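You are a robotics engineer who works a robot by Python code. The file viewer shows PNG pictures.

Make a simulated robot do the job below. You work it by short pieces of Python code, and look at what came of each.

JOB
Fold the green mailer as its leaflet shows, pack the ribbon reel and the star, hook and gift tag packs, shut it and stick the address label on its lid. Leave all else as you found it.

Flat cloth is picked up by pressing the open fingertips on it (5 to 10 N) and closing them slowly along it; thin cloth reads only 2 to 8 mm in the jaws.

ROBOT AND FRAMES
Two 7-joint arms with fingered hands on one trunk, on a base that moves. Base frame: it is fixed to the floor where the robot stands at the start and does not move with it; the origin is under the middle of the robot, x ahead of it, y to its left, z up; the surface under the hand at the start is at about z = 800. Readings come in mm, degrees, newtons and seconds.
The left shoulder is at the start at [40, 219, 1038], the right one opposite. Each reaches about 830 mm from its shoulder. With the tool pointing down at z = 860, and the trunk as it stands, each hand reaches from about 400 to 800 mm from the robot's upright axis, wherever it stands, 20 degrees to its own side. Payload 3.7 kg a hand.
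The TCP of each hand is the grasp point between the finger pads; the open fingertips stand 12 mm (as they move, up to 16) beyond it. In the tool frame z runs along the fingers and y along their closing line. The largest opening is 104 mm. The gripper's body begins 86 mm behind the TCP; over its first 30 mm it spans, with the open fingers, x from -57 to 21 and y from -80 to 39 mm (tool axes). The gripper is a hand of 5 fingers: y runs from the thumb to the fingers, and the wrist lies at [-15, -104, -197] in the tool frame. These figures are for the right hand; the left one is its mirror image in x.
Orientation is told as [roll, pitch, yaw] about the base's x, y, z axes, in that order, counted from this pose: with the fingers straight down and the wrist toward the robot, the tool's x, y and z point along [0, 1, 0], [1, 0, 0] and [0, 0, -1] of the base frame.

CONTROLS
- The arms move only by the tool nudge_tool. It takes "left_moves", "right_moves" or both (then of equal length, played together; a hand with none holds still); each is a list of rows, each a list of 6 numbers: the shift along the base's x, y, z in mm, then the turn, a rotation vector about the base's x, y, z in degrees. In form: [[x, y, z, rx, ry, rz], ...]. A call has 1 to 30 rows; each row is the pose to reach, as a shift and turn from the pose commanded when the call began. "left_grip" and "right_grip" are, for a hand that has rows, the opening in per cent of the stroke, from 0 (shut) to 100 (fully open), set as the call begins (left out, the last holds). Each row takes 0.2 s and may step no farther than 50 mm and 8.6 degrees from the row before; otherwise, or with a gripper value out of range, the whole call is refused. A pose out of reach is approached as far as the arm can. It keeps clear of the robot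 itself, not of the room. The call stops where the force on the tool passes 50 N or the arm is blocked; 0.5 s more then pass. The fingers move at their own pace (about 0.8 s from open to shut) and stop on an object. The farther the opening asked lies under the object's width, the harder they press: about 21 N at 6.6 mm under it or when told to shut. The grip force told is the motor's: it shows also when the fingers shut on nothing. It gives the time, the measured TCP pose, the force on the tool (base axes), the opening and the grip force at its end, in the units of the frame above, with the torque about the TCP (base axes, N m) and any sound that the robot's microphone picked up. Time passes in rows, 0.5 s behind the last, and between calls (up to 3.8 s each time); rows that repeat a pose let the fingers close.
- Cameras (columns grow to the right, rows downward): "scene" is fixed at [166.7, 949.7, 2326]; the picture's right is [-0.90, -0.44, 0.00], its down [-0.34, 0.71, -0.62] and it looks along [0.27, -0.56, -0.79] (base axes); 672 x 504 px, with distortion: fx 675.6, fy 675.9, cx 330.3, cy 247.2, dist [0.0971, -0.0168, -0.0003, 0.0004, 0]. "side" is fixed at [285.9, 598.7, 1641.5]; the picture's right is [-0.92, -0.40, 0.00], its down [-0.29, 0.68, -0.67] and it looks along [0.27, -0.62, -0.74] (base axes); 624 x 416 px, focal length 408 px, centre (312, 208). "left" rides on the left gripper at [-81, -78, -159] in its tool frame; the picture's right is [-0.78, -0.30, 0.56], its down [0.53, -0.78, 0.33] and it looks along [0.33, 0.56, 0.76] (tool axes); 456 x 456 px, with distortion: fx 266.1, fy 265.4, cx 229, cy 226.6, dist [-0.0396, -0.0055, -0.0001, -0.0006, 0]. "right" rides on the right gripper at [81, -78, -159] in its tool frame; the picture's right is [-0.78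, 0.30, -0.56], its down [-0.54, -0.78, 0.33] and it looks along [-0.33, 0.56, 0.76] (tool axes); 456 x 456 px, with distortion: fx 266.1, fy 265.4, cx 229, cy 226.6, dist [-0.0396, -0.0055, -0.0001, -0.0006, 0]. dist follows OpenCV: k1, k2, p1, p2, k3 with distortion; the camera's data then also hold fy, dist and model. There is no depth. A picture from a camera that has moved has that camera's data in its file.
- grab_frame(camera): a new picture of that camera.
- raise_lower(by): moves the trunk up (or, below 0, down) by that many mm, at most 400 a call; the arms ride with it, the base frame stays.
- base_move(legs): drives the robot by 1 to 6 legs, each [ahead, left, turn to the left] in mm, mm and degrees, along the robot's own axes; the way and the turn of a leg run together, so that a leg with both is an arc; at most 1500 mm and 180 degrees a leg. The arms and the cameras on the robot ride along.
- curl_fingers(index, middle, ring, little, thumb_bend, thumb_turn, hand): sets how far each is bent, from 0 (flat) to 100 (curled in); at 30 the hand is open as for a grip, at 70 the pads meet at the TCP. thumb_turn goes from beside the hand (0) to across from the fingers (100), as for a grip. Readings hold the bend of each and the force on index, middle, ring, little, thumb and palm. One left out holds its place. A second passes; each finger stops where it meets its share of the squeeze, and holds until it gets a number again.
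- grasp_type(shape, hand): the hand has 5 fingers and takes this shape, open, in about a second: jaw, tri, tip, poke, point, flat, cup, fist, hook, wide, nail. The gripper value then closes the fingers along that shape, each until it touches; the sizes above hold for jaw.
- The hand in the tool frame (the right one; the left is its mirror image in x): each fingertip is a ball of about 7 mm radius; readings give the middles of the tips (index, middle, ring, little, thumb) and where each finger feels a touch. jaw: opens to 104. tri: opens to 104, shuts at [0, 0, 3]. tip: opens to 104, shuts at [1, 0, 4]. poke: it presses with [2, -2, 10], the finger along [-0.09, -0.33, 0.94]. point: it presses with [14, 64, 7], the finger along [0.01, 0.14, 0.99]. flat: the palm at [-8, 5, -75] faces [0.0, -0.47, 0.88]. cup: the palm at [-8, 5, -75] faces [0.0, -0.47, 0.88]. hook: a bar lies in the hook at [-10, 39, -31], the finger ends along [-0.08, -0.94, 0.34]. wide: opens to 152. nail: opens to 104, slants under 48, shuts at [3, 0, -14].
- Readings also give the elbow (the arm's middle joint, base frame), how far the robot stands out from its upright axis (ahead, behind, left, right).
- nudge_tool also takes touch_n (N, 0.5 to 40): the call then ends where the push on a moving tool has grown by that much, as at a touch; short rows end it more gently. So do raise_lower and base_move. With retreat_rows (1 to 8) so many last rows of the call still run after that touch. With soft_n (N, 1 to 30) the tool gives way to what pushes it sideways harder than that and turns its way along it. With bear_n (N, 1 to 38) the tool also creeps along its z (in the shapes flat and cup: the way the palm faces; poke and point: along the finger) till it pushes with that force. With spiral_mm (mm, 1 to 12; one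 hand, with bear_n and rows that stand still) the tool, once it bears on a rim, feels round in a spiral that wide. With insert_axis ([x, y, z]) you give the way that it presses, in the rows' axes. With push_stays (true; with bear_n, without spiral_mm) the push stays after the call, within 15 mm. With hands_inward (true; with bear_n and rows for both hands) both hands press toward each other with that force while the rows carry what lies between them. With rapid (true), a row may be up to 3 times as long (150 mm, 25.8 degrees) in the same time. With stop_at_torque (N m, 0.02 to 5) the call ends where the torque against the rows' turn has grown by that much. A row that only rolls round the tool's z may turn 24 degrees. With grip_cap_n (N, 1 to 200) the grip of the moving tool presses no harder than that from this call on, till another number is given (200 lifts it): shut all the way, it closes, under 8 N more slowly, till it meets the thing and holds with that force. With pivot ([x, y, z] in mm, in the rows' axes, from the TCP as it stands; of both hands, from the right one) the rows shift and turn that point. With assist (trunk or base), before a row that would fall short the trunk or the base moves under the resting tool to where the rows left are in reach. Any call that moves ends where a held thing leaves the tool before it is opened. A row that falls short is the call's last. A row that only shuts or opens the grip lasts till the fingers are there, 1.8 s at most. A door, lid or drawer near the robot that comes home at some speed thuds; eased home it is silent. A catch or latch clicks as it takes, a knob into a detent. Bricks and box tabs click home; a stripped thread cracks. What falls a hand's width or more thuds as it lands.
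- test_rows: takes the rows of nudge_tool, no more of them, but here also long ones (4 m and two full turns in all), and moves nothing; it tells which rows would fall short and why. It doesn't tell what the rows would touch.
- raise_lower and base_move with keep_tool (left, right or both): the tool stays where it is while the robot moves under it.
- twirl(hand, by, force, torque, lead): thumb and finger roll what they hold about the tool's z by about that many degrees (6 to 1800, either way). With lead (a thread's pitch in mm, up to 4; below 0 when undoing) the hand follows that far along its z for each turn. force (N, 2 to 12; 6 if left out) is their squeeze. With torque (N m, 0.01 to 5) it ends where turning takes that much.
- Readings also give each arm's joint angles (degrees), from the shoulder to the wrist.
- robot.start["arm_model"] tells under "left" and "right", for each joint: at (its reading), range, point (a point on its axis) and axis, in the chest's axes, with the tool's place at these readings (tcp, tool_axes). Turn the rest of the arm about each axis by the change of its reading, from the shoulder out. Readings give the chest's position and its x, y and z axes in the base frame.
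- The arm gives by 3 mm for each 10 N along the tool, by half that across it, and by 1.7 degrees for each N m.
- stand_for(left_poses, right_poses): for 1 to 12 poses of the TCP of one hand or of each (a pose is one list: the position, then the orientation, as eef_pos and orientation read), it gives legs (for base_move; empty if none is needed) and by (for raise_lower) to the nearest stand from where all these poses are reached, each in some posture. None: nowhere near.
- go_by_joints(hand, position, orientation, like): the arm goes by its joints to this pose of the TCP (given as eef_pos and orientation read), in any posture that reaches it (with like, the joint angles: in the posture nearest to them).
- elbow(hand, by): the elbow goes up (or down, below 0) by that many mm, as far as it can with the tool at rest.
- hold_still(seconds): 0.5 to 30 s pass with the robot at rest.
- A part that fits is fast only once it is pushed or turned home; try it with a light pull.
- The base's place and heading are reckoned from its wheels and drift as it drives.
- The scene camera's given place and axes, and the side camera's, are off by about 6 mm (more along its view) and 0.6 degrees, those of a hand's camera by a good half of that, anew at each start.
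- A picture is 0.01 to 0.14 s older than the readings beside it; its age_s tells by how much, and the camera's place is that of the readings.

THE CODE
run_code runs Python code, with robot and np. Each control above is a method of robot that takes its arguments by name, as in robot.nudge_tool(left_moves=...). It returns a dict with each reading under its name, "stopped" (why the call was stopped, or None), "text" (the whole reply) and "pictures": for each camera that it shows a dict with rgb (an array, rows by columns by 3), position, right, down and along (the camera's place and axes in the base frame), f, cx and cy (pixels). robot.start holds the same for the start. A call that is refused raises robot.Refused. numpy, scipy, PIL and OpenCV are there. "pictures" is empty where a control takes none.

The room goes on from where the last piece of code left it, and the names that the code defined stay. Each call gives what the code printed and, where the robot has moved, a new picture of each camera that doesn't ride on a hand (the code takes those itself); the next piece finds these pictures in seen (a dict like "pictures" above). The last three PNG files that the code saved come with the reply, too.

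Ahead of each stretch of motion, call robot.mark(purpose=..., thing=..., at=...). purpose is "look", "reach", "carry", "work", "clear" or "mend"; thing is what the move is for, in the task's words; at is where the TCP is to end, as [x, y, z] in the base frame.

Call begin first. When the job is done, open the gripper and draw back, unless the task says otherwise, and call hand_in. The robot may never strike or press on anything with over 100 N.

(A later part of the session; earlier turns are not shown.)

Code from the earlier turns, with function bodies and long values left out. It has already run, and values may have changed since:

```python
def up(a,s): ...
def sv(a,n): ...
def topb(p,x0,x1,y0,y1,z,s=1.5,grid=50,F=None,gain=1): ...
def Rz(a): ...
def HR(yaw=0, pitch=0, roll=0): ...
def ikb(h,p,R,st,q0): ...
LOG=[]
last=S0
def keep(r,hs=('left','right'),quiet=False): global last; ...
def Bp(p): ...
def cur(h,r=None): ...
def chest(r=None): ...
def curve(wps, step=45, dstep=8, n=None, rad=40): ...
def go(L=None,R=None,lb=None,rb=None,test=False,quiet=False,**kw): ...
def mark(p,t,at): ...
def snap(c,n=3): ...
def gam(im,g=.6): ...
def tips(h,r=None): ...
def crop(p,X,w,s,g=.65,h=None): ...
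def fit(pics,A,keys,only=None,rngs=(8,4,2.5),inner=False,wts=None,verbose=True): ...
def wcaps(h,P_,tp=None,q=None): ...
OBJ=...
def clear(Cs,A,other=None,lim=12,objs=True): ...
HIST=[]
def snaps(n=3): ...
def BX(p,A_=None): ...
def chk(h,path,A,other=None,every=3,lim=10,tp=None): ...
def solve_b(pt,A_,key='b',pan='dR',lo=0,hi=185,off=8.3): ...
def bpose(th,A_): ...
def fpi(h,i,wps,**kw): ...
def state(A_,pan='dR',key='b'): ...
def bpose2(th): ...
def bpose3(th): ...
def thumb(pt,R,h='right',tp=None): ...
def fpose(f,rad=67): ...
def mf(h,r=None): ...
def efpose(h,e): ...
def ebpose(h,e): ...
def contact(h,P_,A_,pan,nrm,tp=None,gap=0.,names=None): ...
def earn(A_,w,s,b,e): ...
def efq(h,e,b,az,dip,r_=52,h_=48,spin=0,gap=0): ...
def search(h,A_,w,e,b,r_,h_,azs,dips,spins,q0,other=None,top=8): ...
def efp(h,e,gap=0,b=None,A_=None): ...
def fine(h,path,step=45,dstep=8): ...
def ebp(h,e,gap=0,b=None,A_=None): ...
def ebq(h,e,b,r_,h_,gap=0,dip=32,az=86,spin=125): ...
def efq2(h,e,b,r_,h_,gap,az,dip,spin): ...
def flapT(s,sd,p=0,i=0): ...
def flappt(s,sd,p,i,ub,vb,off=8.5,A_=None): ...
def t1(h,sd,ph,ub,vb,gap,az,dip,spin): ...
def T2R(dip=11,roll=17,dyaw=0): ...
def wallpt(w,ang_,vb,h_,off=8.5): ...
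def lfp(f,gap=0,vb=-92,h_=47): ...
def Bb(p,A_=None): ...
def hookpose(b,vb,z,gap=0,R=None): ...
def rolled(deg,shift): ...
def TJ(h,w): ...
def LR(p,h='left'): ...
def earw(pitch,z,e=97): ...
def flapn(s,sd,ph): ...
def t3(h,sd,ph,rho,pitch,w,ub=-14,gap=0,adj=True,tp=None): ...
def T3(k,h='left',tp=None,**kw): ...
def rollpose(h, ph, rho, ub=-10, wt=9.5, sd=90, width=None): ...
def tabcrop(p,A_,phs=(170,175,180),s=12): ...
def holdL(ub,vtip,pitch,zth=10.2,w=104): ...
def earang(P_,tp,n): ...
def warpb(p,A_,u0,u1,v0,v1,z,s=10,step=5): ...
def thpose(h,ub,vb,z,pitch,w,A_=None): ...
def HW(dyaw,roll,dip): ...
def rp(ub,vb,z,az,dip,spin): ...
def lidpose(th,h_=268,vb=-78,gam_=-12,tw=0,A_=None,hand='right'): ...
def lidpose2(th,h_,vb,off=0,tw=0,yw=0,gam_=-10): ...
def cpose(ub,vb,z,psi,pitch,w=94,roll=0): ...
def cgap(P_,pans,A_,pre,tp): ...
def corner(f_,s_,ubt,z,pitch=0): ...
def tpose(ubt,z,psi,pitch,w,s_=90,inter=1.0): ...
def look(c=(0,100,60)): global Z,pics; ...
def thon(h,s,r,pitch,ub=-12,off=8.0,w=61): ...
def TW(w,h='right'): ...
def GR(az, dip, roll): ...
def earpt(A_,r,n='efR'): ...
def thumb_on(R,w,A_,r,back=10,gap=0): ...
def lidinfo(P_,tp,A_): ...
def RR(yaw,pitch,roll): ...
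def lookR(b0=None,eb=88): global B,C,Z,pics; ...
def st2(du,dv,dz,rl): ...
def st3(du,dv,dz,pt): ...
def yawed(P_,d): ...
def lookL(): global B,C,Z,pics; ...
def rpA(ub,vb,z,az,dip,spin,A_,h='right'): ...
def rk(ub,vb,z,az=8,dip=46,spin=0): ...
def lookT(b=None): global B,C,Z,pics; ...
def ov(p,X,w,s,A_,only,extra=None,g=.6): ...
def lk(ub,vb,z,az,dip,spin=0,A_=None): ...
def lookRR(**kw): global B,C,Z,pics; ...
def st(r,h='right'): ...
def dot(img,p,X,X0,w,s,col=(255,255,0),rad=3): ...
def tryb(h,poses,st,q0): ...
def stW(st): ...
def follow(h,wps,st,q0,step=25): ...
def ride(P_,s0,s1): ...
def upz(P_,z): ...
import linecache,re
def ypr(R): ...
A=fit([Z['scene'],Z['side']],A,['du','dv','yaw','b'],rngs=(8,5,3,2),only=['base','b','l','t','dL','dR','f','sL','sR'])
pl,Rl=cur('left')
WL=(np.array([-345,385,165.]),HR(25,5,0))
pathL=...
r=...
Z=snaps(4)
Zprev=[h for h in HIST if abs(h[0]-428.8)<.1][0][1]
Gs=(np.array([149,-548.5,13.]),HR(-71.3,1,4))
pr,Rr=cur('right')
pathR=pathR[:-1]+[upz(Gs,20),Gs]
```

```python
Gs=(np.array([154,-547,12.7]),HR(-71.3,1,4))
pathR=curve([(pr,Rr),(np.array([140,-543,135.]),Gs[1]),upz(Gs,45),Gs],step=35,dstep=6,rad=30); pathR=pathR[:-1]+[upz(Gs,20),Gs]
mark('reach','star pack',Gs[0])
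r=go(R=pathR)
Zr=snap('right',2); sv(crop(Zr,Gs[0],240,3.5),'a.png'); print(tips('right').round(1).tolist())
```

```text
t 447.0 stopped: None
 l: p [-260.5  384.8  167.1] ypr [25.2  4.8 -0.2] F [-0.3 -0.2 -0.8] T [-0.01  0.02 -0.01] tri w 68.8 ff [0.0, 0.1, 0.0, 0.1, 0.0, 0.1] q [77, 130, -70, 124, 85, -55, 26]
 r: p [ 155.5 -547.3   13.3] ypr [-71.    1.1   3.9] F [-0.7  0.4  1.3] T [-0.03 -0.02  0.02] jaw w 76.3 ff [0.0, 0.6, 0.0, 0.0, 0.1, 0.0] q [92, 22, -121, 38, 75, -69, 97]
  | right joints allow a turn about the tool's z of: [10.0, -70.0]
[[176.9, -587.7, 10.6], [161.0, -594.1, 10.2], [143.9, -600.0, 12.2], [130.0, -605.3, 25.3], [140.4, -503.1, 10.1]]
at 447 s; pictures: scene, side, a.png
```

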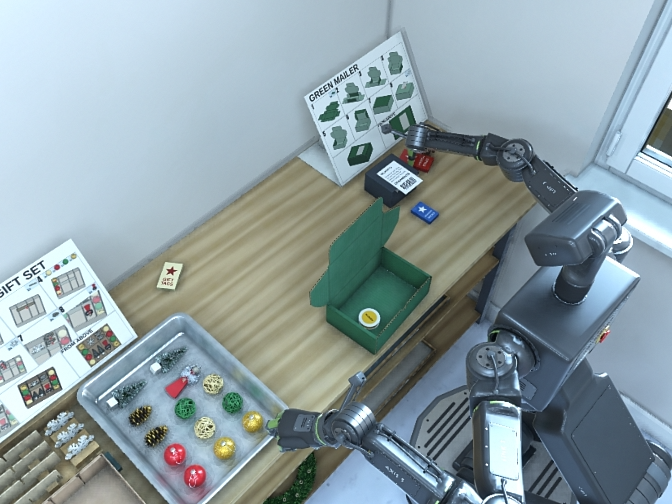

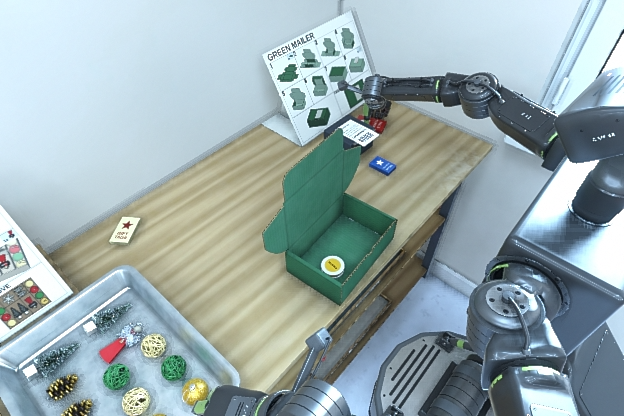

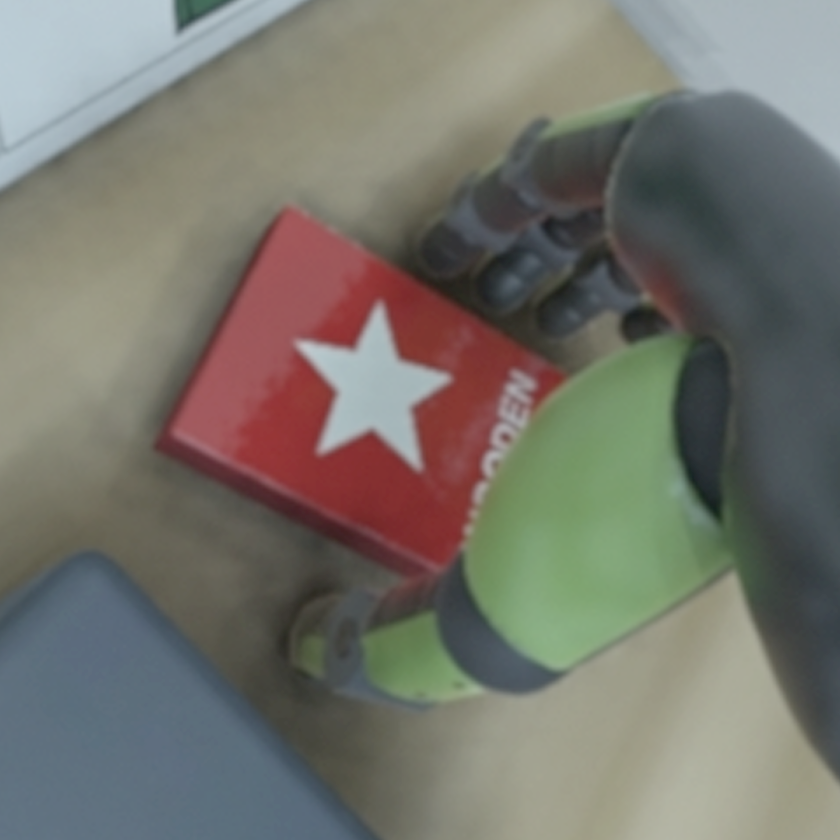

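```python
r=go(R=[cur('right')]*4,right_grip=0,grip_cap_n=12)
tq=np.array(r['right_fingertips']); print(tq.tolist())
pr,Rr=cur('right')
Pstar=(BX([-3,-43,16.6]),HR(A['yaw'],1,4))
pathR=curve([(pr+[0,0,10],Rr),(pr+[-5,-3,110],Rr),(np.array([-120,-420,135.]),HR(-35,1,4)),(BX([-14,-43,132]),Pstar[1]),upz(Pstar,45),Pstar],step=42,dstep=6,rad=45)
pathR=[(pr+[0,0,10],Rr)]+pathR[:-1]+[upz(Pstar,26),upz(Pstar,19.5),Pstar]
chk('right',pathR,A,every=1,lim=22,tp=tq)
print(go(R=pathR,test=True).split('\n')[0])
```

```text
t 448.9 stopped: None
 l: p [-260.5  384.8  167.1] ypr [25.2  4.8 -0.2] F [-1.3 -0.6  0.3] T [ 0.02 -0.03  0.03] tri w 68.8 ff [0.0, 0.1, 0.1, 0.1, 0.0, 0.0] q [77, 130, -70, 124, 85, -55, 26]
 r: p [ 155.5 -547.3   13.6] ypr [-71.1   1.1   3.9] F [ 0.9 -0.2  1.7] T [-0.02 -0.01 -0.02] jaw w 50.5 ff [6.3, 4.0, 1.5, 0.1, 11.9, 0.0] q [92, 22, -121, 38, 75, -69, 97]
  | right joints allow a turn about the tool's z of: [10.0, -70.0]
[[6.8, 32.6, 4.2], [-10.6, 32.9, 4.2], [-28.0, 32.3, -0.3], [-42.8, 29.4, -11.6], [0.8, -34.8, 2.7]]
r 0 [ 155. -547.   24.] e0 m35 [81, 24, -81, 37, 43, -80, 89] {'m3-table': 12.3, 't3-table': 13.1, 'i3-table': 13.5, 'r3-table': 15.6}
r 1 [ 153. -549.   66.] e0 m30 [83, 25, -78, 40, 41, -85, 87] {}
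r 2 [ 146. -547.  106.] e0 m26 [88, 28, -82, 46, 46, -89, 88] {}
r 3 [ 113. -532.  125.] e0 m24 [94, 37, -91, 64, 54, -91, 93] {}
r 4 [  75. -514.  127.] e0 m23 [97, 44, -95, 80, 57, -92, 98] {}
r 5 [  38. -496.  128.] e0 m22 [99, 49, -96, 94, 58, -93, 100] {}
r 6 [  -0. -478.  130.] e0 m21 [101, 53, -97, 105, 59, -94, 102] {}
r 7 [ -38. -459.  132.] e0 m20 [103, 57, -98, 116, 60, -95, 104] {}
r 8 [ -76. -441.  133.] e0 m19 [104, 59, -98, 125, 61, -96, 105] {}
r 9 [-109. -416.  134.] e0 m11 [106, 60, -99, 133, 62, -96, 108] {}
r 10 [-121. -376.  135.] e0 m8 [109, 54, -100, 136, 64, -95, 111] {}
r 11 [-122. -334.  134.] e0 m9 [110, 47, -102, 135, 65, -93, 113] {}
r 12 [-123. -292.  134.] e0 m11 [111, 39, -102, 133, 66, -92, 114] {}
r 13 [-123. -250.  133.] e0 m13 [111, 32, -102, 131, 67, -90, 115] {}
r 14 [-124. -208.  133.] e0 m17 [110, 26, -101, 127, 67, -88, 114] {}
r 15 [-125. -167.  133.] e0 m21 [110, 19, -100, 123, 66, -86, 112] {}
r 16 [-126. -125.  130.] e0 m26 [108, 13, -99, 118, 65, -84, 109] {}
r 17 [-123.  -99.  100.] e0 m29 [101, 9, -98, 115, 59, -84, 106] {}
r 18 [-118.  -98.   59.] e0 m29 [92, 10, -98, 113, 51, -86, 105] {'l2-pR': 17.2, 'l2-iR': 17.2, 'l3-pR': 18.1, 'l3-iR': 18.1, 't2-f': 18.9, 't3-f': 20.7, 'm1-l': 22.0}
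r 19 [-116.  -97.   26.] e0 m27 [84, 10, -97, 112, 43, -88, 103] {'m3-base': 11.9, 't3-base': 12.9, 'l1-pR': 12.9, 'l1-iR': 12.9, 'i3-base': 13.2, 'l2-iR': 14.2, 'm3-table': 14.6}
r 20 [-116.  -97.   20.] e0 m27 [83, 10, -97, 112, 42, -88, 102] {'m3-base': 5.4, 't3-base': 6.4, 'i3-base': 6.7, 'm3-table': 8.1, 'r3-base': 8.7, 't3-table': 9.1, 'i3-table': 9.4}
r 21 [-116.  -97.   17.] e0 m27 [82, 10, -97, 112, 41, -88, 102] {'m3-base': 2.5, 't3-base': 3.5, 'i3-base': 3.8, 'm3-table': 5.2, 'r3-base': 5.8, 't3-table': 6.2, 'i3-table': 6.5}
every row is in reach
at 449 s; pictures: scene, side
```

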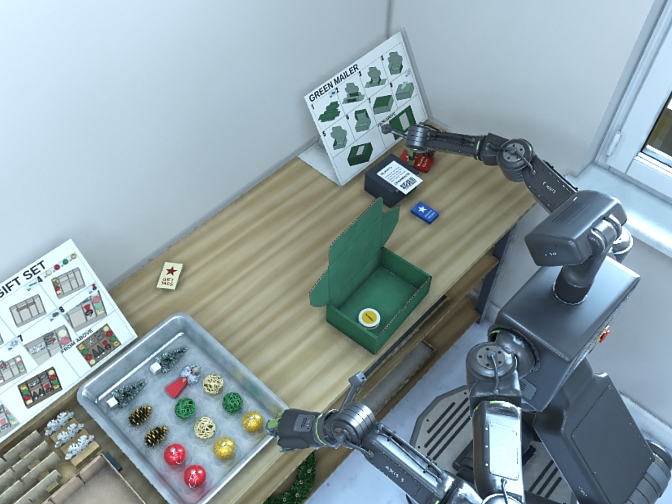

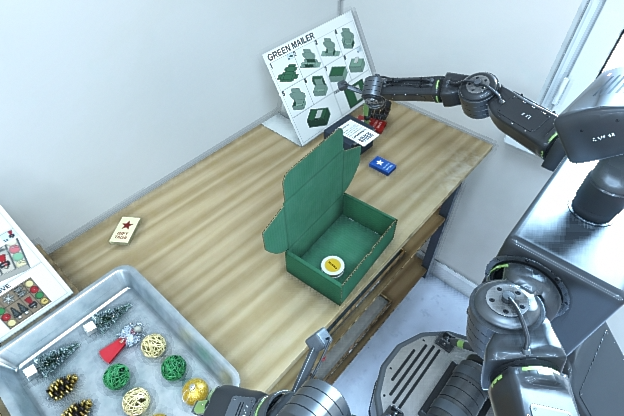

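```python
mark('carry','star pack',Pstar[0])
r=go(R=pathR)
Zr=snap('right',2); sv(up(gam(Zr['rgb']),2),'a.png'); print(Bp(r['right_elbow']))
```

```text
t 453.8 stopped: None
 l: p [-261.7  385.   167.6] ypr [25.2  4.8 -0.2] F [-0.3  0.3 -0.7] T [-0.01 -0.01  0.01] tri w 68.8 ff [0.1, 0.0, 0.0, 0.0, 0.1, 0.0] q [77, 130, -70, 124, 85, -55, 27]
 r: p [-116.1  -96.2   14.9] ypr [4.1 1.  4.2] F [0.3 0.3 0.5] T [ 0.01 -0.08  0.03] jaw w 50.0 ff [6.2, 4.8, 1.3, 0.0, 11.2, 0.0] q [102, 4, -115, 112, 52, -72, 118]
  | right joints allow a turn about the tool's z of: [90.0, -80.0]
[-176.92446881 -395.031102    341.        ]
at 454 s; pictures: scene, side, a.png
```

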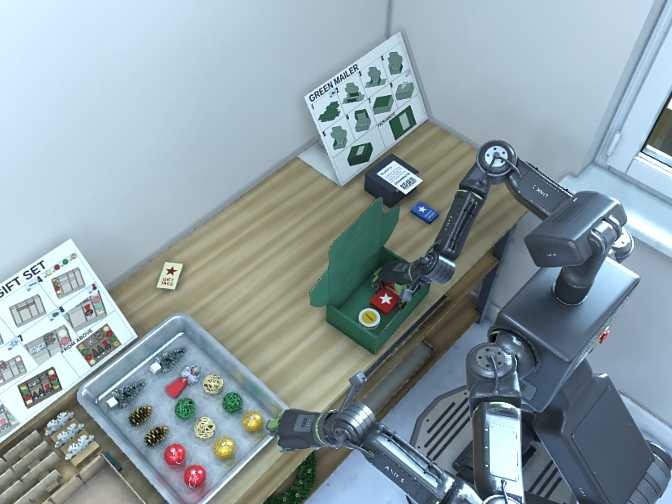

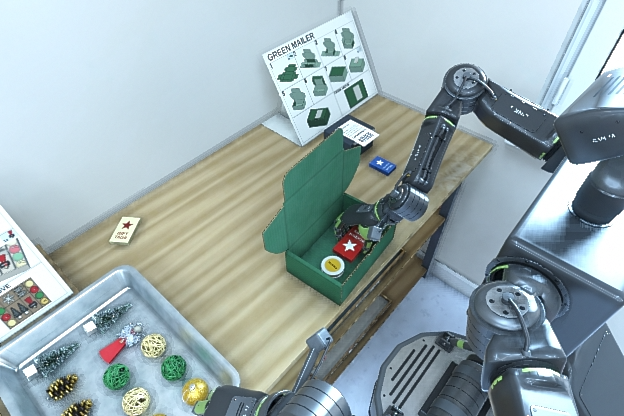

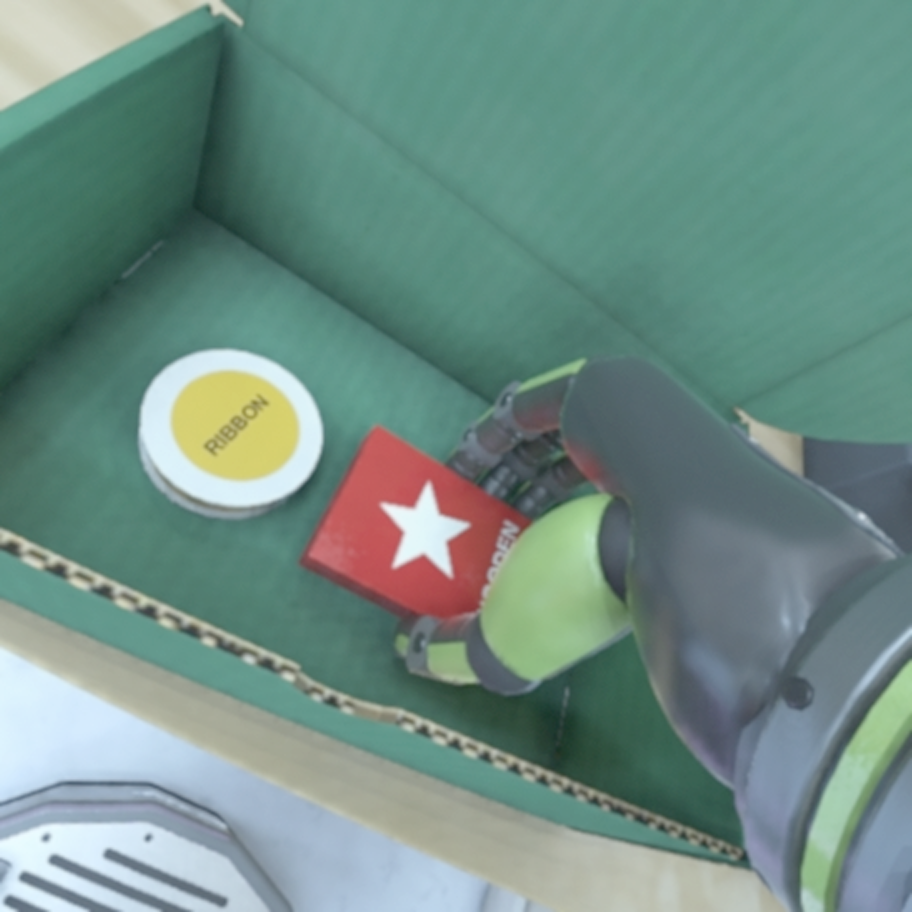

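```python
pr,Rr=cur('right')
Gh=(np.array([-2,-398.3,13.3]),HR(-88.5,1,3))
pathR=curve([(pr+[0,0,14],Rr),(pr+[-6,0,112],Rr),(np.array([-118,-300,128.]),HR(-35,1,3)),upz(Gh,110),upz(Gh,45),Gh],step=42,dstep=8,rad=45)
pathR=[(pr+[0,0,14],Rr)]+pathR[:-1]+[upz(Gh,20),Gh]
tq=TJ('right',66); tq[:,2]=[4.2,4.3,-.3,-12,2.7]
chk('right',pathR,A,every=1,lim=22,tp=tq)
t=go(R=pathR,test=True).split('\n')[0]; print(t)
```

```text
r 0 [-116.  -96.   29.] e0 m28 [85, 10, -98, 112, 44, -87, 103] {'l1-pR': 14.2, 'l1-iR': 14.2, 'm3-base': 14.8, 'l2-iR': 15.2, 'l2-pR': 15.4, 't3-base': 15.6, 'i3-base': 16.1}
r 1 [-119.  -96.   69.] e0 m29 [94, 9, -98, 114, 53, -86, 105] {'t2-f': 16.0, 't3-f': 17.8, 'm1-l': 20.5, 'l3-pR': 20.6, 'l3-iR': 20.6, 'm2-l': 21.0}
r 2 [-121. -102.  108.] e0 m29 [103, 10, -98, 115, 61, -84, 107] {}
r 3 [-121. -135.  127.] e0 m26 [109, 13, -100, 118, 66, -86, 112] {}
r 4 [-120. -175.  127.] e0 m22 [111, 18, -102, 122, 68, -88, 118] {}
r 5 [-120. -215.  128.] e0 m19 [113, 22, -104, 125, 70, -90, 123] {}
r 6 [-119. -255.  128.] e0 m17 [114, 27, -106, 127, 72, -92, 126] {}
r 7 [-113. -287.  127.] e0 m17 [115, 30, -108, 127, 73, -94, 130] {}
r 8 [-102. -309.  125.] e0 m19 [115, 31, -110, 125, 74, -96, 132] {}
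r 9 [ -87. -326.  123.] e0 m18 [115, 32, -112, 120, 76, -97, 135] {}
r 10 [ -71. -340.  121.] e0 m17 [115, 31, -113, 115, 77, -98, 137] {}
r 11 [ -54. -354.  118.] e0 m16 [114, 30, -114, 109, 79, -99, 140] {}
r 12 [ -37. -368.  116.] e0 m15 [113, 29, -116, 103, 81, -100, 141] {}
r 13 [ -21. -382.  111.] e0 m14 [112, 27, -116, 96, 83, -101, 143] {}
r 14 [  -5. -396.   93.] e0 m13 [108, 26, -116, 88, 83, -102, 145] {}
r 15 [  -2. -398.   53.] e0 m13 [101, 26, -114, 87, 78, -102, 147] {}
r 16 [  -2. -398.   20.] e0 m13 [95, 27, -111, 86, 73, -102, 148] {'m3-table': 8.8, 'i3-hook': 9.4, 't3-table': 9.4, 'm3-hook': 9.7, 'i3-table': 9.8, 'wrist-dR': 10.1, 't3-hook': 10.6}
r 17 [  -2. -398.   13.] e0 m13 [94, 27, -110, 85, 72, -102, 148] {'m3-table': 2.1, 't3-table': 2.7, 'i3-table': 3.1, 'r3-table': 5.9, 'wrist-dR': 9.1, 'i3-hook': 9.2, 'm3-hook': 9.6}
every row is in reach
at 454 s; pictures: scene, side
```

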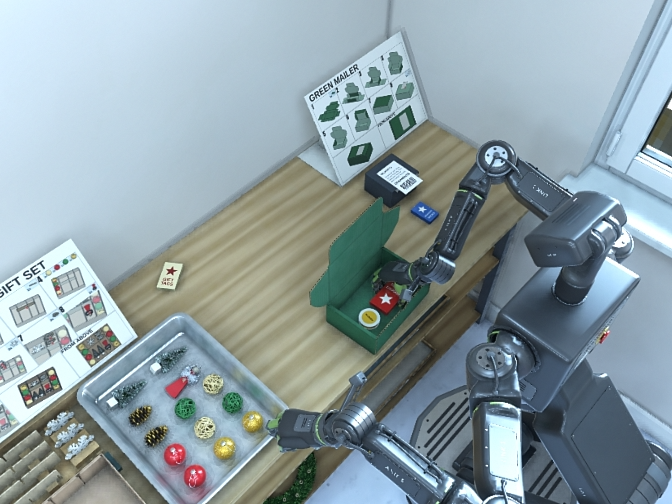

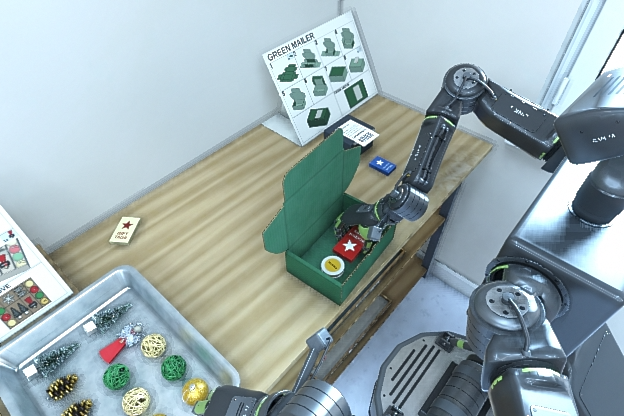

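```python
Gh=(np.array([-2,-398.3,13.3]),HR(-85,-1,6))
pathR=curve([(pr+[0,0,14],Rr),(pr+[-6,0,112],Rr),(np.array([-118,-310,128.]),HR(-35,0,5)),upz(Gh,110),upz(Gh,45),Gh],step=42,dstep=8,rad=45)
pathR=[(pr+[0,0,14],Rr)]+pathR[:-1]+[upz(Gh,20),Gh]
print(clear(wcaps('right',Gh,tp=tq),A,lim=30),clear(wcaps('right',pathR[-3],tp=tq),A,lim=30))
mark('clear','star pack',pr+[0,0,112])
r=go(R=[(pr,Rr)]*2,right_grip=64,quiet=True); print(r['stopped'],r['right_gripper_width'],r['right_finger forces'])
if r['right_gripper_width']>58:
    mark('reach','hook pack',Gh[0])
    r=go(R=pathR)
    Zr=snap('right',2); sv(crop(Zr,Gh[0],240,3.5),'a.png'); print(tips('right').round(1).tolist())
```

```text
{'m3-table': 0.2, 'i3-table': 2.1, 'r3-table': 3.0, 't3-table': 4.1, 'i3-hook': 8.5, 'm3-hook': 10.0, 't3-hook': 10.4} {'m3-hook': 29.8}
None 57.4 [3.3, 0.0, 0.1, 0.0, 3.6, 0.1]
at 455 s; pictures: scene, side
```

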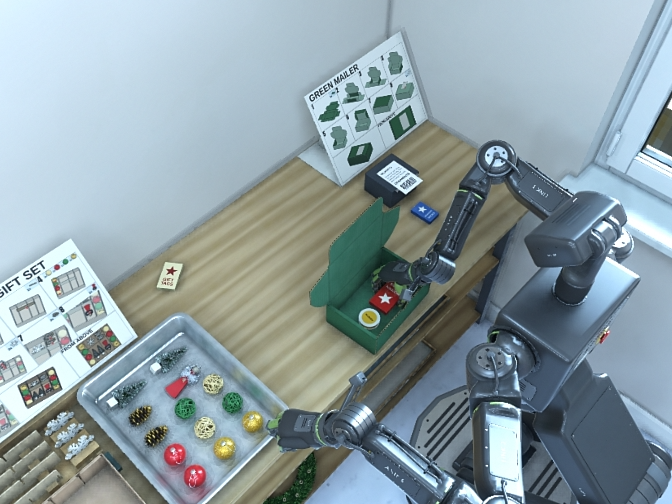

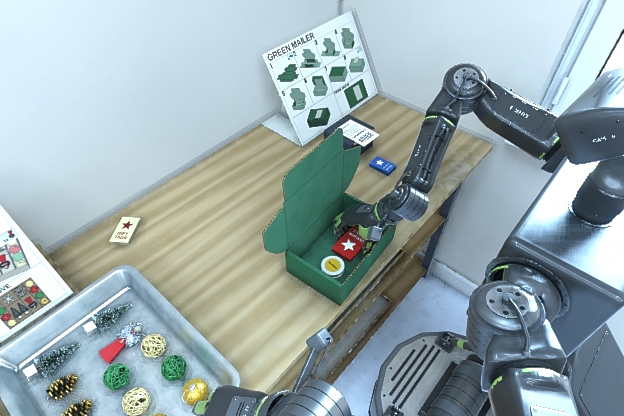

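```python
print(last['right_touch'],last['right_fingertips'],last['right_ft_force'])
r=go(R=[(pr+[0,0,1],Rr),(pr+[0,0,3],Rr)],right_grip=66,quiet=True); print(r['stopped'],r['right_gripper_width'],r['right_finger forces'])
if r['right_gripper_width']>62 and max(r['right_finger forces'])<1:
    Gh=(np.array([-2,-398.3,13.8]),Gh[1]); pathR[-1]=Gh
    mark('reach','hook pack',Gh[0])
    r=go(R=pathR)
    Zr=snap('right',2); sv(crop(Zr,Gh[0],240,3.5),'a.png'); print(tips('right').round(1).tolist())
```

```text
[[5.7, 30.8, 4.3], None, None, None, [-0.3, -27.0, 2.7]] [[6.6, 36.5, 3.5], [-10.6, 38.7, 4.2], [-26.2, 39.4, 0.2], [-42.4, 43.0, -11.4], [1.0, -32.8, 3.1]] [-0.1, 0.4, 0.2]
None 68.5 [0.0, 0.1, 0.0, 0.1, 0.1, 0.0]
t 460.4 stopped: None
 l: p [-261.6  385.2  167.5] ypr [25.2  4.8 -0.2] F [0.3 0.2 0.1] T [ 0.02 -0.03  0.  ] tri w 68.8 ff [0.0, 0.0, 0.0, 0.0, 0.1, 0.1] q [77, 130, -70, 124, 85, -55, 26]
 r: p [  -2.8 -399.4   13.7] ypr [-84.9  -0.7   6. ] F [ 1.5 -0.1  0.5] T [-0.03  0.03 -0.03] jaw w 70.1 ff [0.0, 0.7, 0.0, 0.0, 0.0, 0.1] q [101, 27, -120, 91, 76, -93, 151]
  | right joints allow a turn about the tool's z of: [40.0, -110.0]
[[6.9, -439.2, 9.4], [-9.5, -441.0, 8.2], [-25.6, -444.0, 10.4], [-42.1, -445.4, 20.8], [-6.4, -357.2, 11.5]]
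at 460 s; pictures: scene, side, a.png
```

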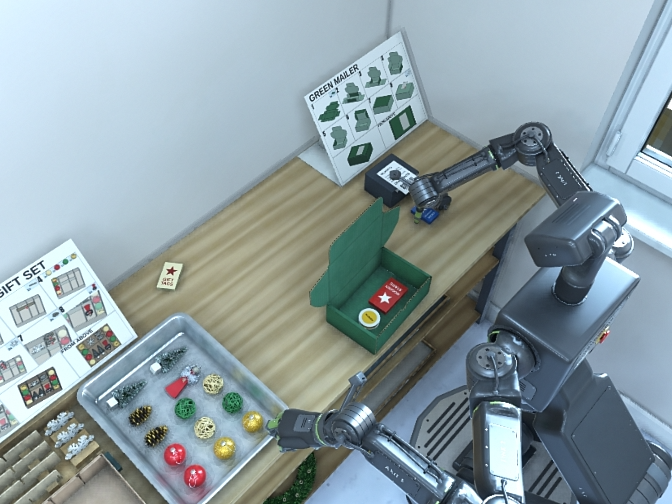

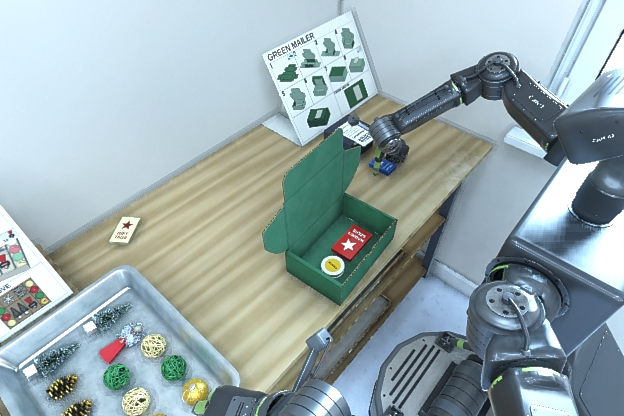

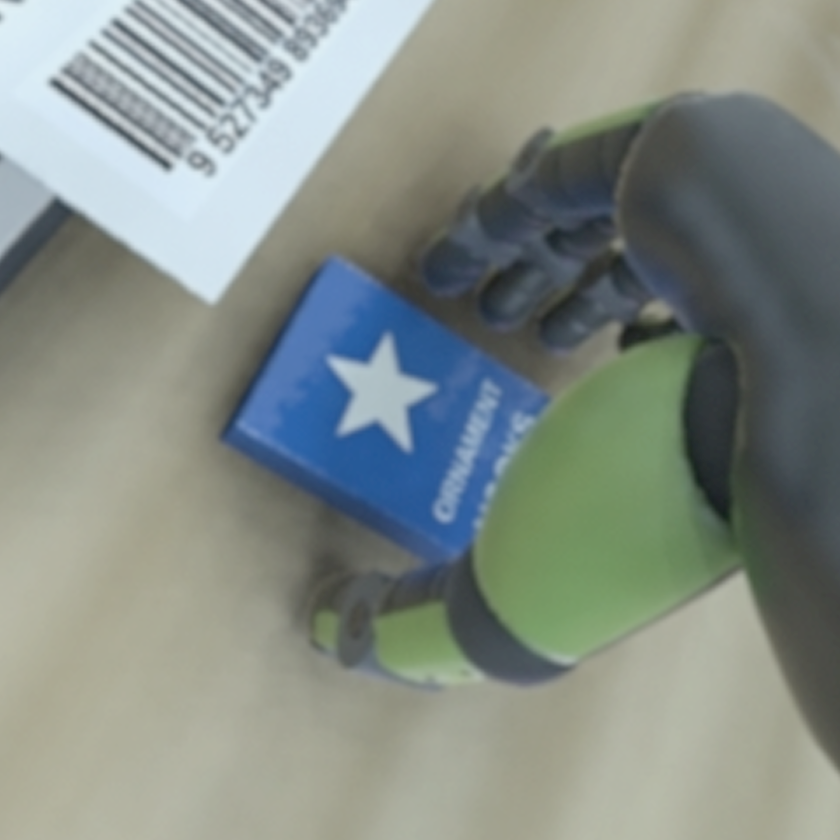

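```python
r=go(R=[cur('right')]*4,right_grip=0,grip_cap_n=12)
tq=np.array(r['right_fingertips']); print(tq.tolist())
Z=snaps(4); Zlab=Z
A=fit([Z['scene'],Z['side']],A,['du','dv','yaw','b'],rngs=(5,3,2),only=['base','b','l','t','dL','dR','f','sL','sR'])
sv(up(gam(Z['right']['rgb']),2),'a.png')
sv(np.hstack([topb(Z['scene'],-220,0,-200,90,817,s=3,grid=20),topb(Z['side'],-220,0,-200,90,817,s=3,grid=20)]),'b.png')
pr,Rr=cur('right')
Ph=(BX([-3,-41,31.5]),HR(A['yaw']+1,-1,6))
pathR=curve([(pr+[0,0,10],Rr),(pr+[-8,0,95],Rr),(np.array([-118,-310,132.]),HR(-35,0,5)),(BX([-12,-41,132]),Ph[1]),upz(Ph,60),Ph],step=42,dstep=8,rad=45)
pathR=[(pr+[0,0,10],Rr)]+pathR[:-1]+[upz(Ph,41),upz(Ph,34.5),Ph]
chk('right',pathR,A,every=2,lim=22,tp=tq)
print(go(R=pathR,test=True).split('\n')[0])
```

```text
t 462.9 stopped: None
 l: p [-261.3  385.   167.4] ypr [25.2  4.8 -0.2] F [0.2 0.3 0.3] T [-0.01  0.01 -0.03] tri w 68.8 ff [0.0, 0.1, 0.0, 0.1, 0.1, 0.1] q [77, 130, -70, 124, 85, -55, 26]
 r: p [  -3.2 -397.2   14.2] ypr [-84.9  -0.7   6. ] F [-0.3 -1.1  0.4] T [ 0.01  0.01 -0.02] jaw w 38.6 ff [6.2, 3.0, 2.0, 0.0, 11.2, 0.0] q [101, 27, -120, 91, 76, -93, 151]
  | right joints allow a turn about the tool's z of: [40.0, -110.0]
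[[5.7, 23.6, 4.1], [-10.9, 23.9, 3.9], [-27.9, 22.1, -0.9], [-42.0, 40.3, -11.7], [0.8, -30.5, 2.7]]
fit {'du': (-115.9, 0.2), 'dv': (-54.2, 0.2), 'yaw': (4.2, 0.1), 'b': (88.2, 0.1)} n [150, 141] med 0.24
r 0 [  -3. -397.   24.] e0 m13 [94, 31, -107, 91, 68, -102, 147] {'m3-hook': -2.1, 'i3-hook': -0.6, 'r3-hook': 0.9, 't3-hook': 4.3, 'm3-table': 11.9, 'i3-table': 13.4, 'm2-hook': 13.9}
r 2 [ -20. -389.  102.] e0 m14 [109, 31, -114, 99, 79, -101, 145] {}
r 4 [ -55. -362.  118.] e0 m16 [113, 34, -112, 112, 77, -99, 140] {}
r 6 [ -88. -334.  126.] e0 m18 [114, 36, -109, 123, 74, -97, 134] {}
r 8 [-115. -294.  131.] e0 m15 [114, 34, -106, 129, 72, -94, 128] {}
r 10 [-121. -217.  132.] e0 m18 [112, 25, -102, 126, 70, -89, 120] {}
r 12 [-124. -134.  132.] e0 m25 [108, 15, -98, 119, 68, -84, 110] {}
r 14 [-118.  -95.   73.] e0 m31 [94, 11, -96, 113, 55, -83, 103] {}
r 16 [-116.  -95.   34.] e0 m30 [85, 11, -96, 112, 47, -85, 101] {'l1-pR': 14.8, 'l1-iR': 14.8, 'l2-pR': 15.7, 'l2-iR': 15.7, 'm3-base': 19.4, 'l3-iR': 19.8, 'i3-base': 20.9}
r 17 [-116.  -95.   32.] e0 m30 [85, 11, -96, 112, 46, -85, 101] {'l1-pR': 14.3, 'l1-iR': 14.3, 'l2-iR': 15.7, 'l2-pR': 15.9, 'm3-base': 16.4, 'i3-base': 17.9, 'm3-table': 19.1}
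every row is in reach
at 463 s; pictures: scene, side, a.png, b.png
```

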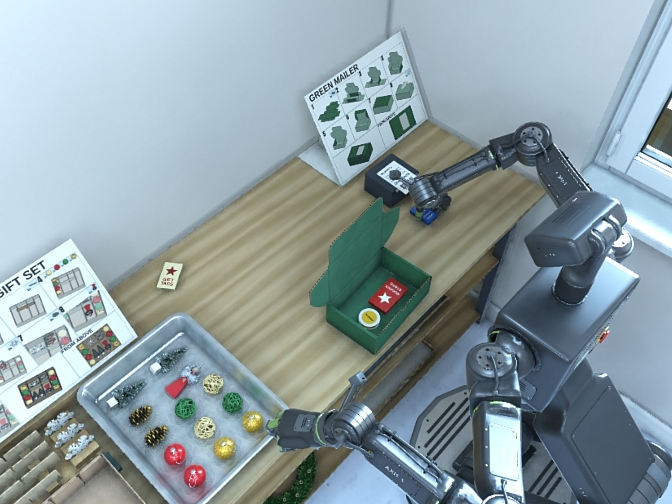

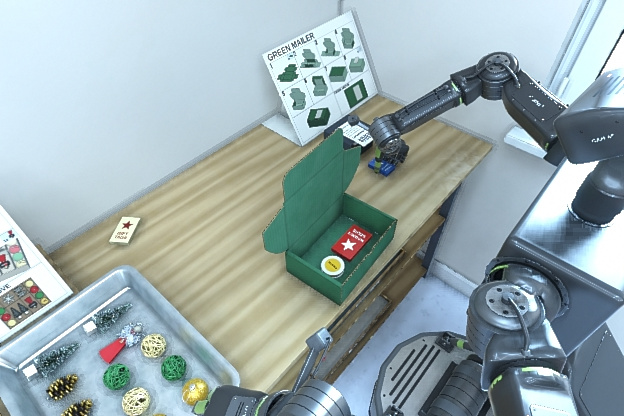

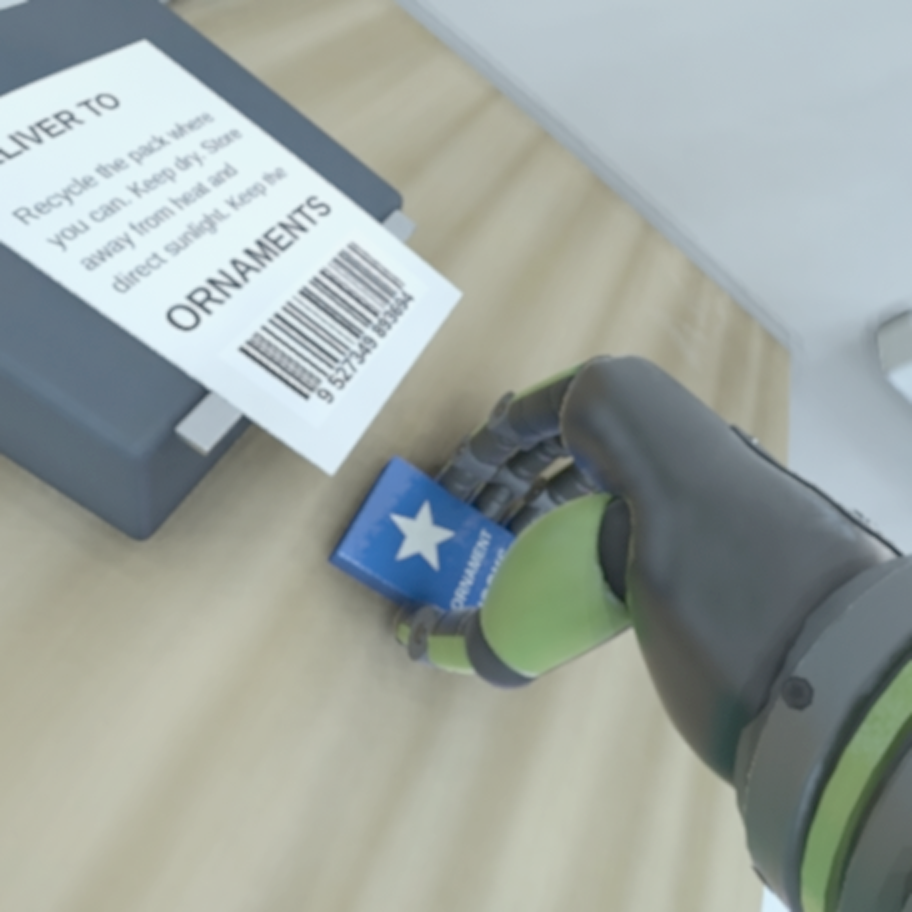

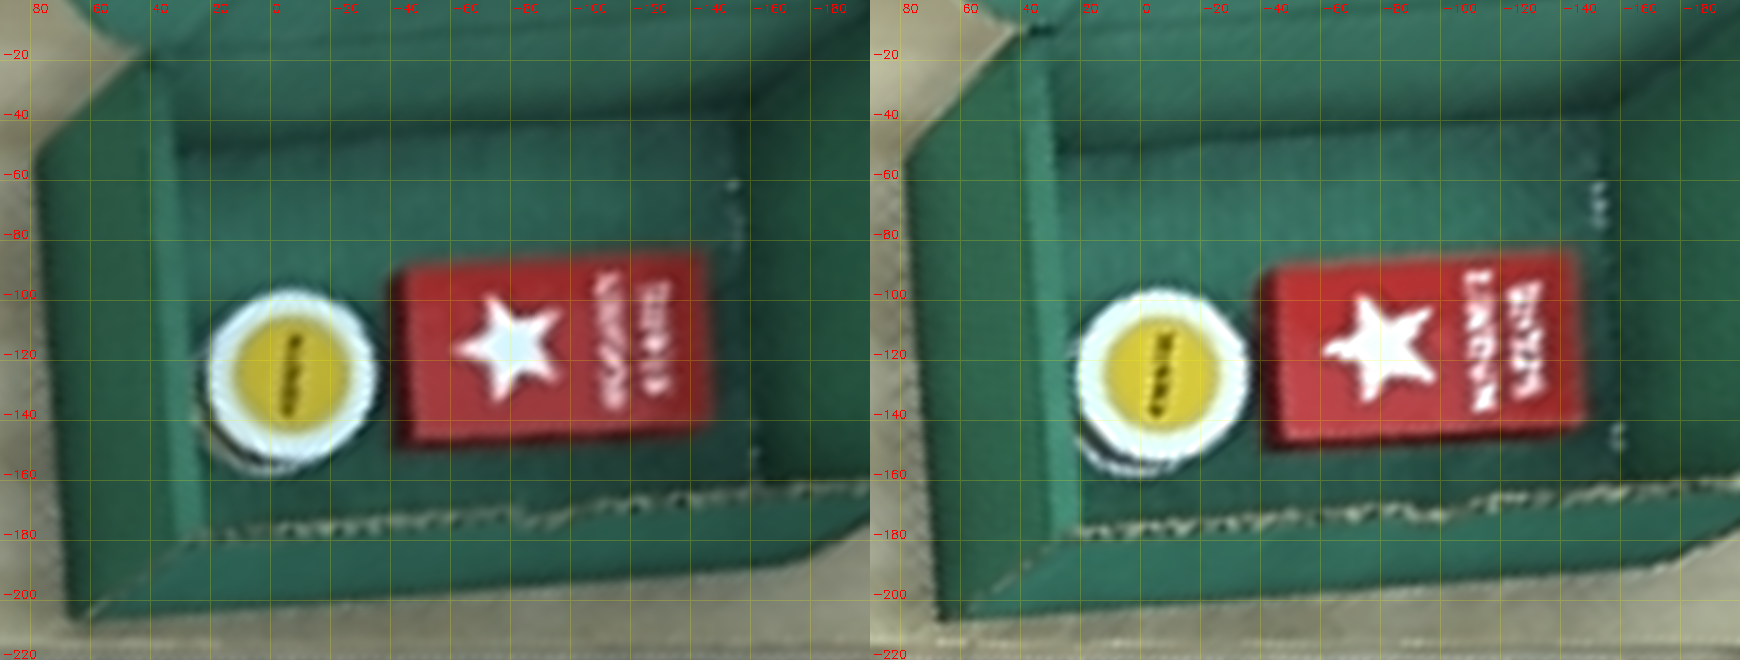

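```python
OBJ.pop('hook',None)
Ph=(BX([0,-41,32]),HR(A['yaw']+1,-1,6))
pathR=curve([(pr+[0,0,10],Rr),(pr+[-8,0,95],Rr),(np.array([-118,-310,132.]),HR(-35,0,5)),(BX([-10,-41,132]),Ph[1]),upz(Ph,60),Ph],step=42,dstep=8,rad=45)
pathR=[(pr+[0,0,10],Rr)]+pathR[:-1]+[upz(Ph,41),upz(Ph,34.5),Ph]
mark('carry','hook pack',Ph[0])
r=go(R=pathR)
Zr=snap('right',2); sv(up(gam(Zr['rgb']),2),'a.png')
```

```text
t 466.8 stopped: None
 l: p [-261.7  385.1  167.5] ypr [25.2  4.8 -0.2] F [-0.1  0.5  0.6] T [0.   0.03 0.01] tri w 68.8 ff [0.0, 0.0, 0.0, 0.1, 0.1, 0.0] q [77, 130, -70, 124, 85, -55, 26]
 r: p [-113.1  -95.2   30.8] ypr [ 5.1 -1.2  6. ] F [-0.1  0.3 -0.4] T [ 0.   -0.04 -0.01] jaw w 38.0 ff [6.2, 2.9, 2.1, 0.0, 11.2, 0.0] q [103, 7, -112, 112, 56, -70, 113]
  | right joints allow a turn about the tool's z of: [100.0, -70.0]
at 467 s; pictures: scene, side, a.png
```

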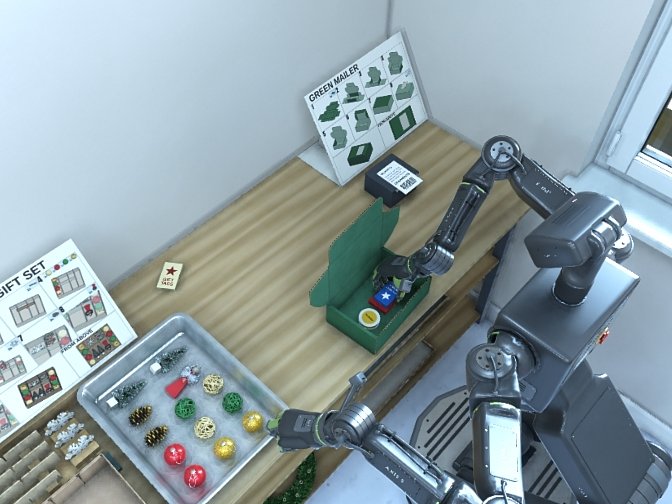

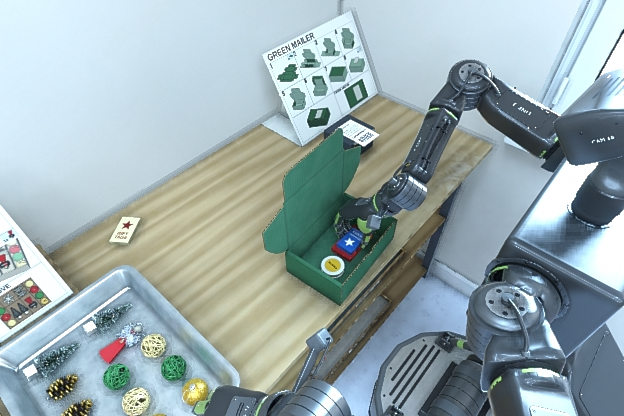

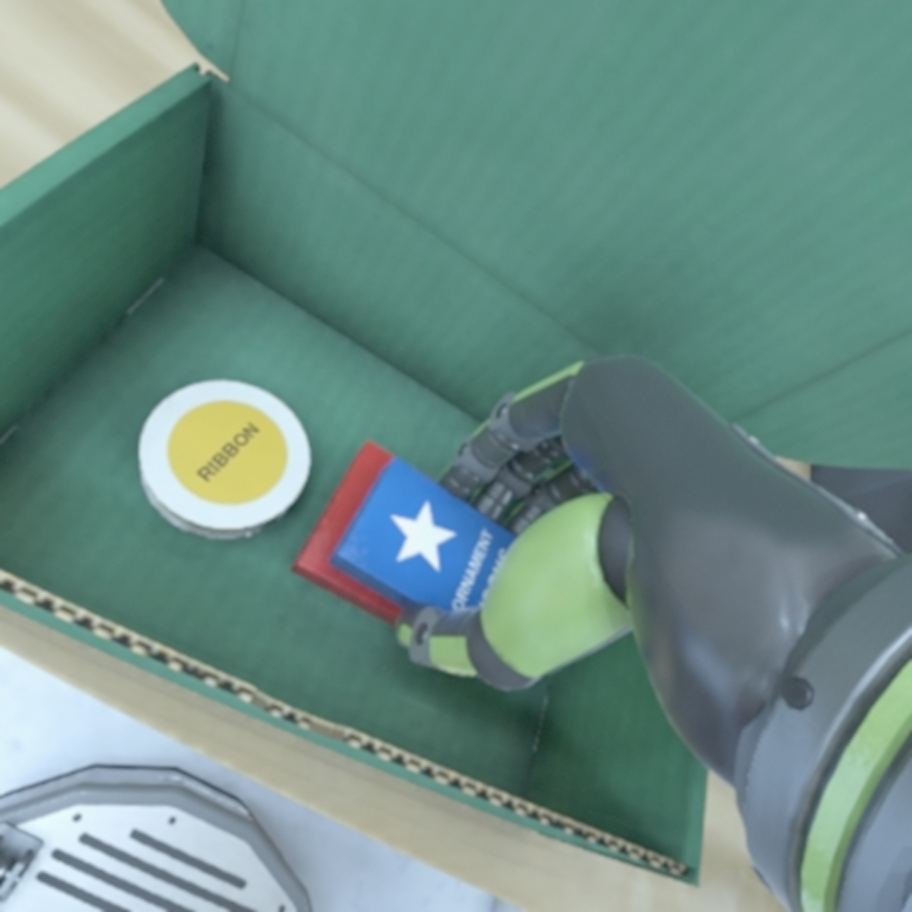

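```python
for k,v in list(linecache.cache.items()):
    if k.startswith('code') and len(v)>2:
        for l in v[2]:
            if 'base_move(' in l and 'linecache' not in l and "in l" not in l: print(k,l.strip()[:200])
prev=None
for r in LOG:
    b=np.array(r['robot x, y, heading'])
    if prev is not None and (np.linalg.norm(b[:2]-prev[:2])>20 or abs(b[2]-prev[2])>2):
        d=Rz(-prev[2])@np.r_[b[:2]-prev[:2],0]; print(r['t'],d[:2].round(1),round(b[2]-prev[2],1))
    prev=b
qL=last['left_joint angles']; SB=(-520,-167,0,1085); PLw=cur('left')
for sG in[(-512,80,-50,1085),(-512,60,-55,1085),(-512,120,-45,1085),(-512,150,-42,1085),(-512,120,-50,1085),(-512,40,-60,1085)]:
    Gg=(np.array([357,265,13.]),HR(38,2,0))
    Pw=ride(PLw,SB,sG)
    r1,q1=follow('left',[Pw,upz(Gg,110),Gg],sG,qL)
    c,Rc=stW(sG); pts=ikb('left',*Gg,(c[0]-3*Rc[0,0],c[1]-3*Rc[1,0],sG[2],sG[3]),q1)[3]
    Cs=wcaps('left',Gg)+[('fore',pts[5],pts[4],42),('fore',pts[4],pts[3],45),('elbow',pts[3],pts[3],62),('upper',pts[3],pts[1],48)]
    print(sG,Pw[0].round(),ypr(Pw[1]),r1,{k:v for k,v in clear(Cs,A,lim=80).items() if 'table' not in k})
```

```text
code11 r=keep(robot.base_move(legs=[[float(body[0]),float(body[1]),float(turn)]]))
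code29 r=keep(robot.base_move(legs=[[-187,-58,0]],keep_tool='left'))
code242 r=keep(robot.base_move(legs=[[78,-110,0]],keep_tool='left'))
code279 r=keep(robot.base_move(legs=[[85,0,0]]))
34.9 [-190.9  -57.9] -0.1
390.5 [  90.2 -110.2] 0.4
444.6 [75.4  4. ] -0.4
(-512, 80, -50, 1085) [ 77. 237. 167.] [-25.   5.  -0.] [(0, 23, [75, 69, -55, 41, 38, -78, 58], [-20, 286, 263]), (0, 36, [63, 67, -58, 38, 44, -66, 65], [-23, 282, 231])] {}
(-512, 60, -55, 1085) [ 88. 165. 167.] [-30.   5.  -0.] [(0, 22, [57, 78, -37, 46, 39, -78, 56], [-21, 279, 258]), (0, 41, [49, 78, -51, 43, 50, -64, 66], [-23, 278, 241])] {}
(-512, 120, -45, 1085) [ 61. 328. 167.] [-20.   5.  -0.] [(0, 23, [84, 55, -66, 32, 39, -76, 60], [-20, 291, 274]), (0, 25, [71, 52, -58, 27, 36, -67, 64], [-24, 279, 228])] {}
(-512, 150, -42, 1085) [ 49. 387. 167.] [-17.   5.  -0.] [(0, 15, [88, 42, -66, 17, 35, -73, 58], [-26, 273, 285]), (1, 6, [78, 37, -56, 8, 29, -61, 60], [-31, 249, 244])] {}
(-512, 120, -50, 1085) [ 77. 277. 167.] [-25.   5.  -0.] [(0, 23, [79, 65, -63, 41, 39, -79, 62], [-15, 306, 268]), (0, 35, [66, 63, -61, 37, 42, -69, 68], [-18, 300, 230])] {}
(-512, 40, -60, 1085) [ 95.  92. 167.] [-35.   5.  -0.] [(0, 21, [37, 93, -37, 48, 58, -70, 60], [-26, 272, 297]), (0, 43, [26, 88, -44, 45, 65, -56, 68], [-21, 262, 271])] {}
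at 467 s; pictures: none, as the robot has not moved
```

```python
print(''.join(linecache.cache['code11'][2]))
for r in LOG[:6]: print(r['t'],r['robot x, y, heading'],Bp([*r['robot x, y, heading'][:2],0]).round())
sv(up(gam(Z['scene']['rgb']),2),'a.png')
```

```text
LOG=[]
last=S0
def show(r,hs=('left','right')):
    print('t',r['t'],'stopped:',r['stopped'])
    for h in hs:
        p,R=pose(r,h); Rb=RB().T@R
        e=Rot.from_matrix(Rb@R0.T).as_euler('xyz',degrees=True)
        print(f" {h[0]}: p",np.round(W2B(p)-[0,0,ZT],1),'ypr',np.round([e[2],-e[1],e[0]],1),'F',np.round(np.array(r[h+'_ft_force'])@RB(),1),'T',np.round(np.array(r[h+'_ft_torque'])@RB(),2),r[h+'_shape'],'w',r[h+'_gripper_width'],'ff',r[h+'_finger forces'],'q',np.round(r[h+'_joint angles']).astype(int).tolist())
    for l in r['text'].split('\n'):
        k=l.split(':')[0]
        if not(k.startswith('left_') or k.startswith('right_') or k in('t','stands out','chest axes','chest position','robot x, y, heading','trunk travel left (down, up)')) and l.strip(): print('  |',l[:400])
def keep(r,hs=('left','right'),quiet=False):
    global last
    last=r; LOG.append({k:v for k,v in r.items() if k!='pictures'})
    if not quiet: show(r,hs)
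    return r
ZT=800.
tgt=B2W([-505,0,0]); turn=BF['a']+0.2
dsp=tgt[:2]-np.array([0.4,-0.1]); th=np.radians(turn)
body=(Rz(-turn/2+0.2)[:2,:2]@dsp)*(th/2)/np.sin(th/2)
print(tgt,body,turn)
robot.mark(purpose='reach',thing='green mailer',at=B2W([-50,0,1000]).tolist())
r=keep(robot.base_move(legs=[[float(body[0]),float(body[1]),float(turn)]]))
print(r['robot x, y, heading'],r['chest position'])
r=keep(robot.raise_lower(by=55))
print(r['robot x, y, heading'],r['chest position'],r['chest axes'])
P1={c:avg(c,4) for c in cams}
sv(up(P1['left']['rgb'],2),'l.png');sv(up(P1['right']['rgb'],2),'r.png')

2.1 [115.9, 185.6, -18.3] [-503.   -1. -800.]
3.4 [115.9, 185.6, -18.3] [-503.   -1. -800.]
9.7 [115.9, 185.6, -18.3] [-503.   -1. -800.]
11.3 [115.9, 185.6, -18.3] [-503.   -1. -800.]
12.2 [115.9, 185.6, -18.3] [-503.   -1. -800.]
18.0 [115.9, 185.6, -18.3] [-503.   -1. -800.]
at 467 s; pictures: a.png
```

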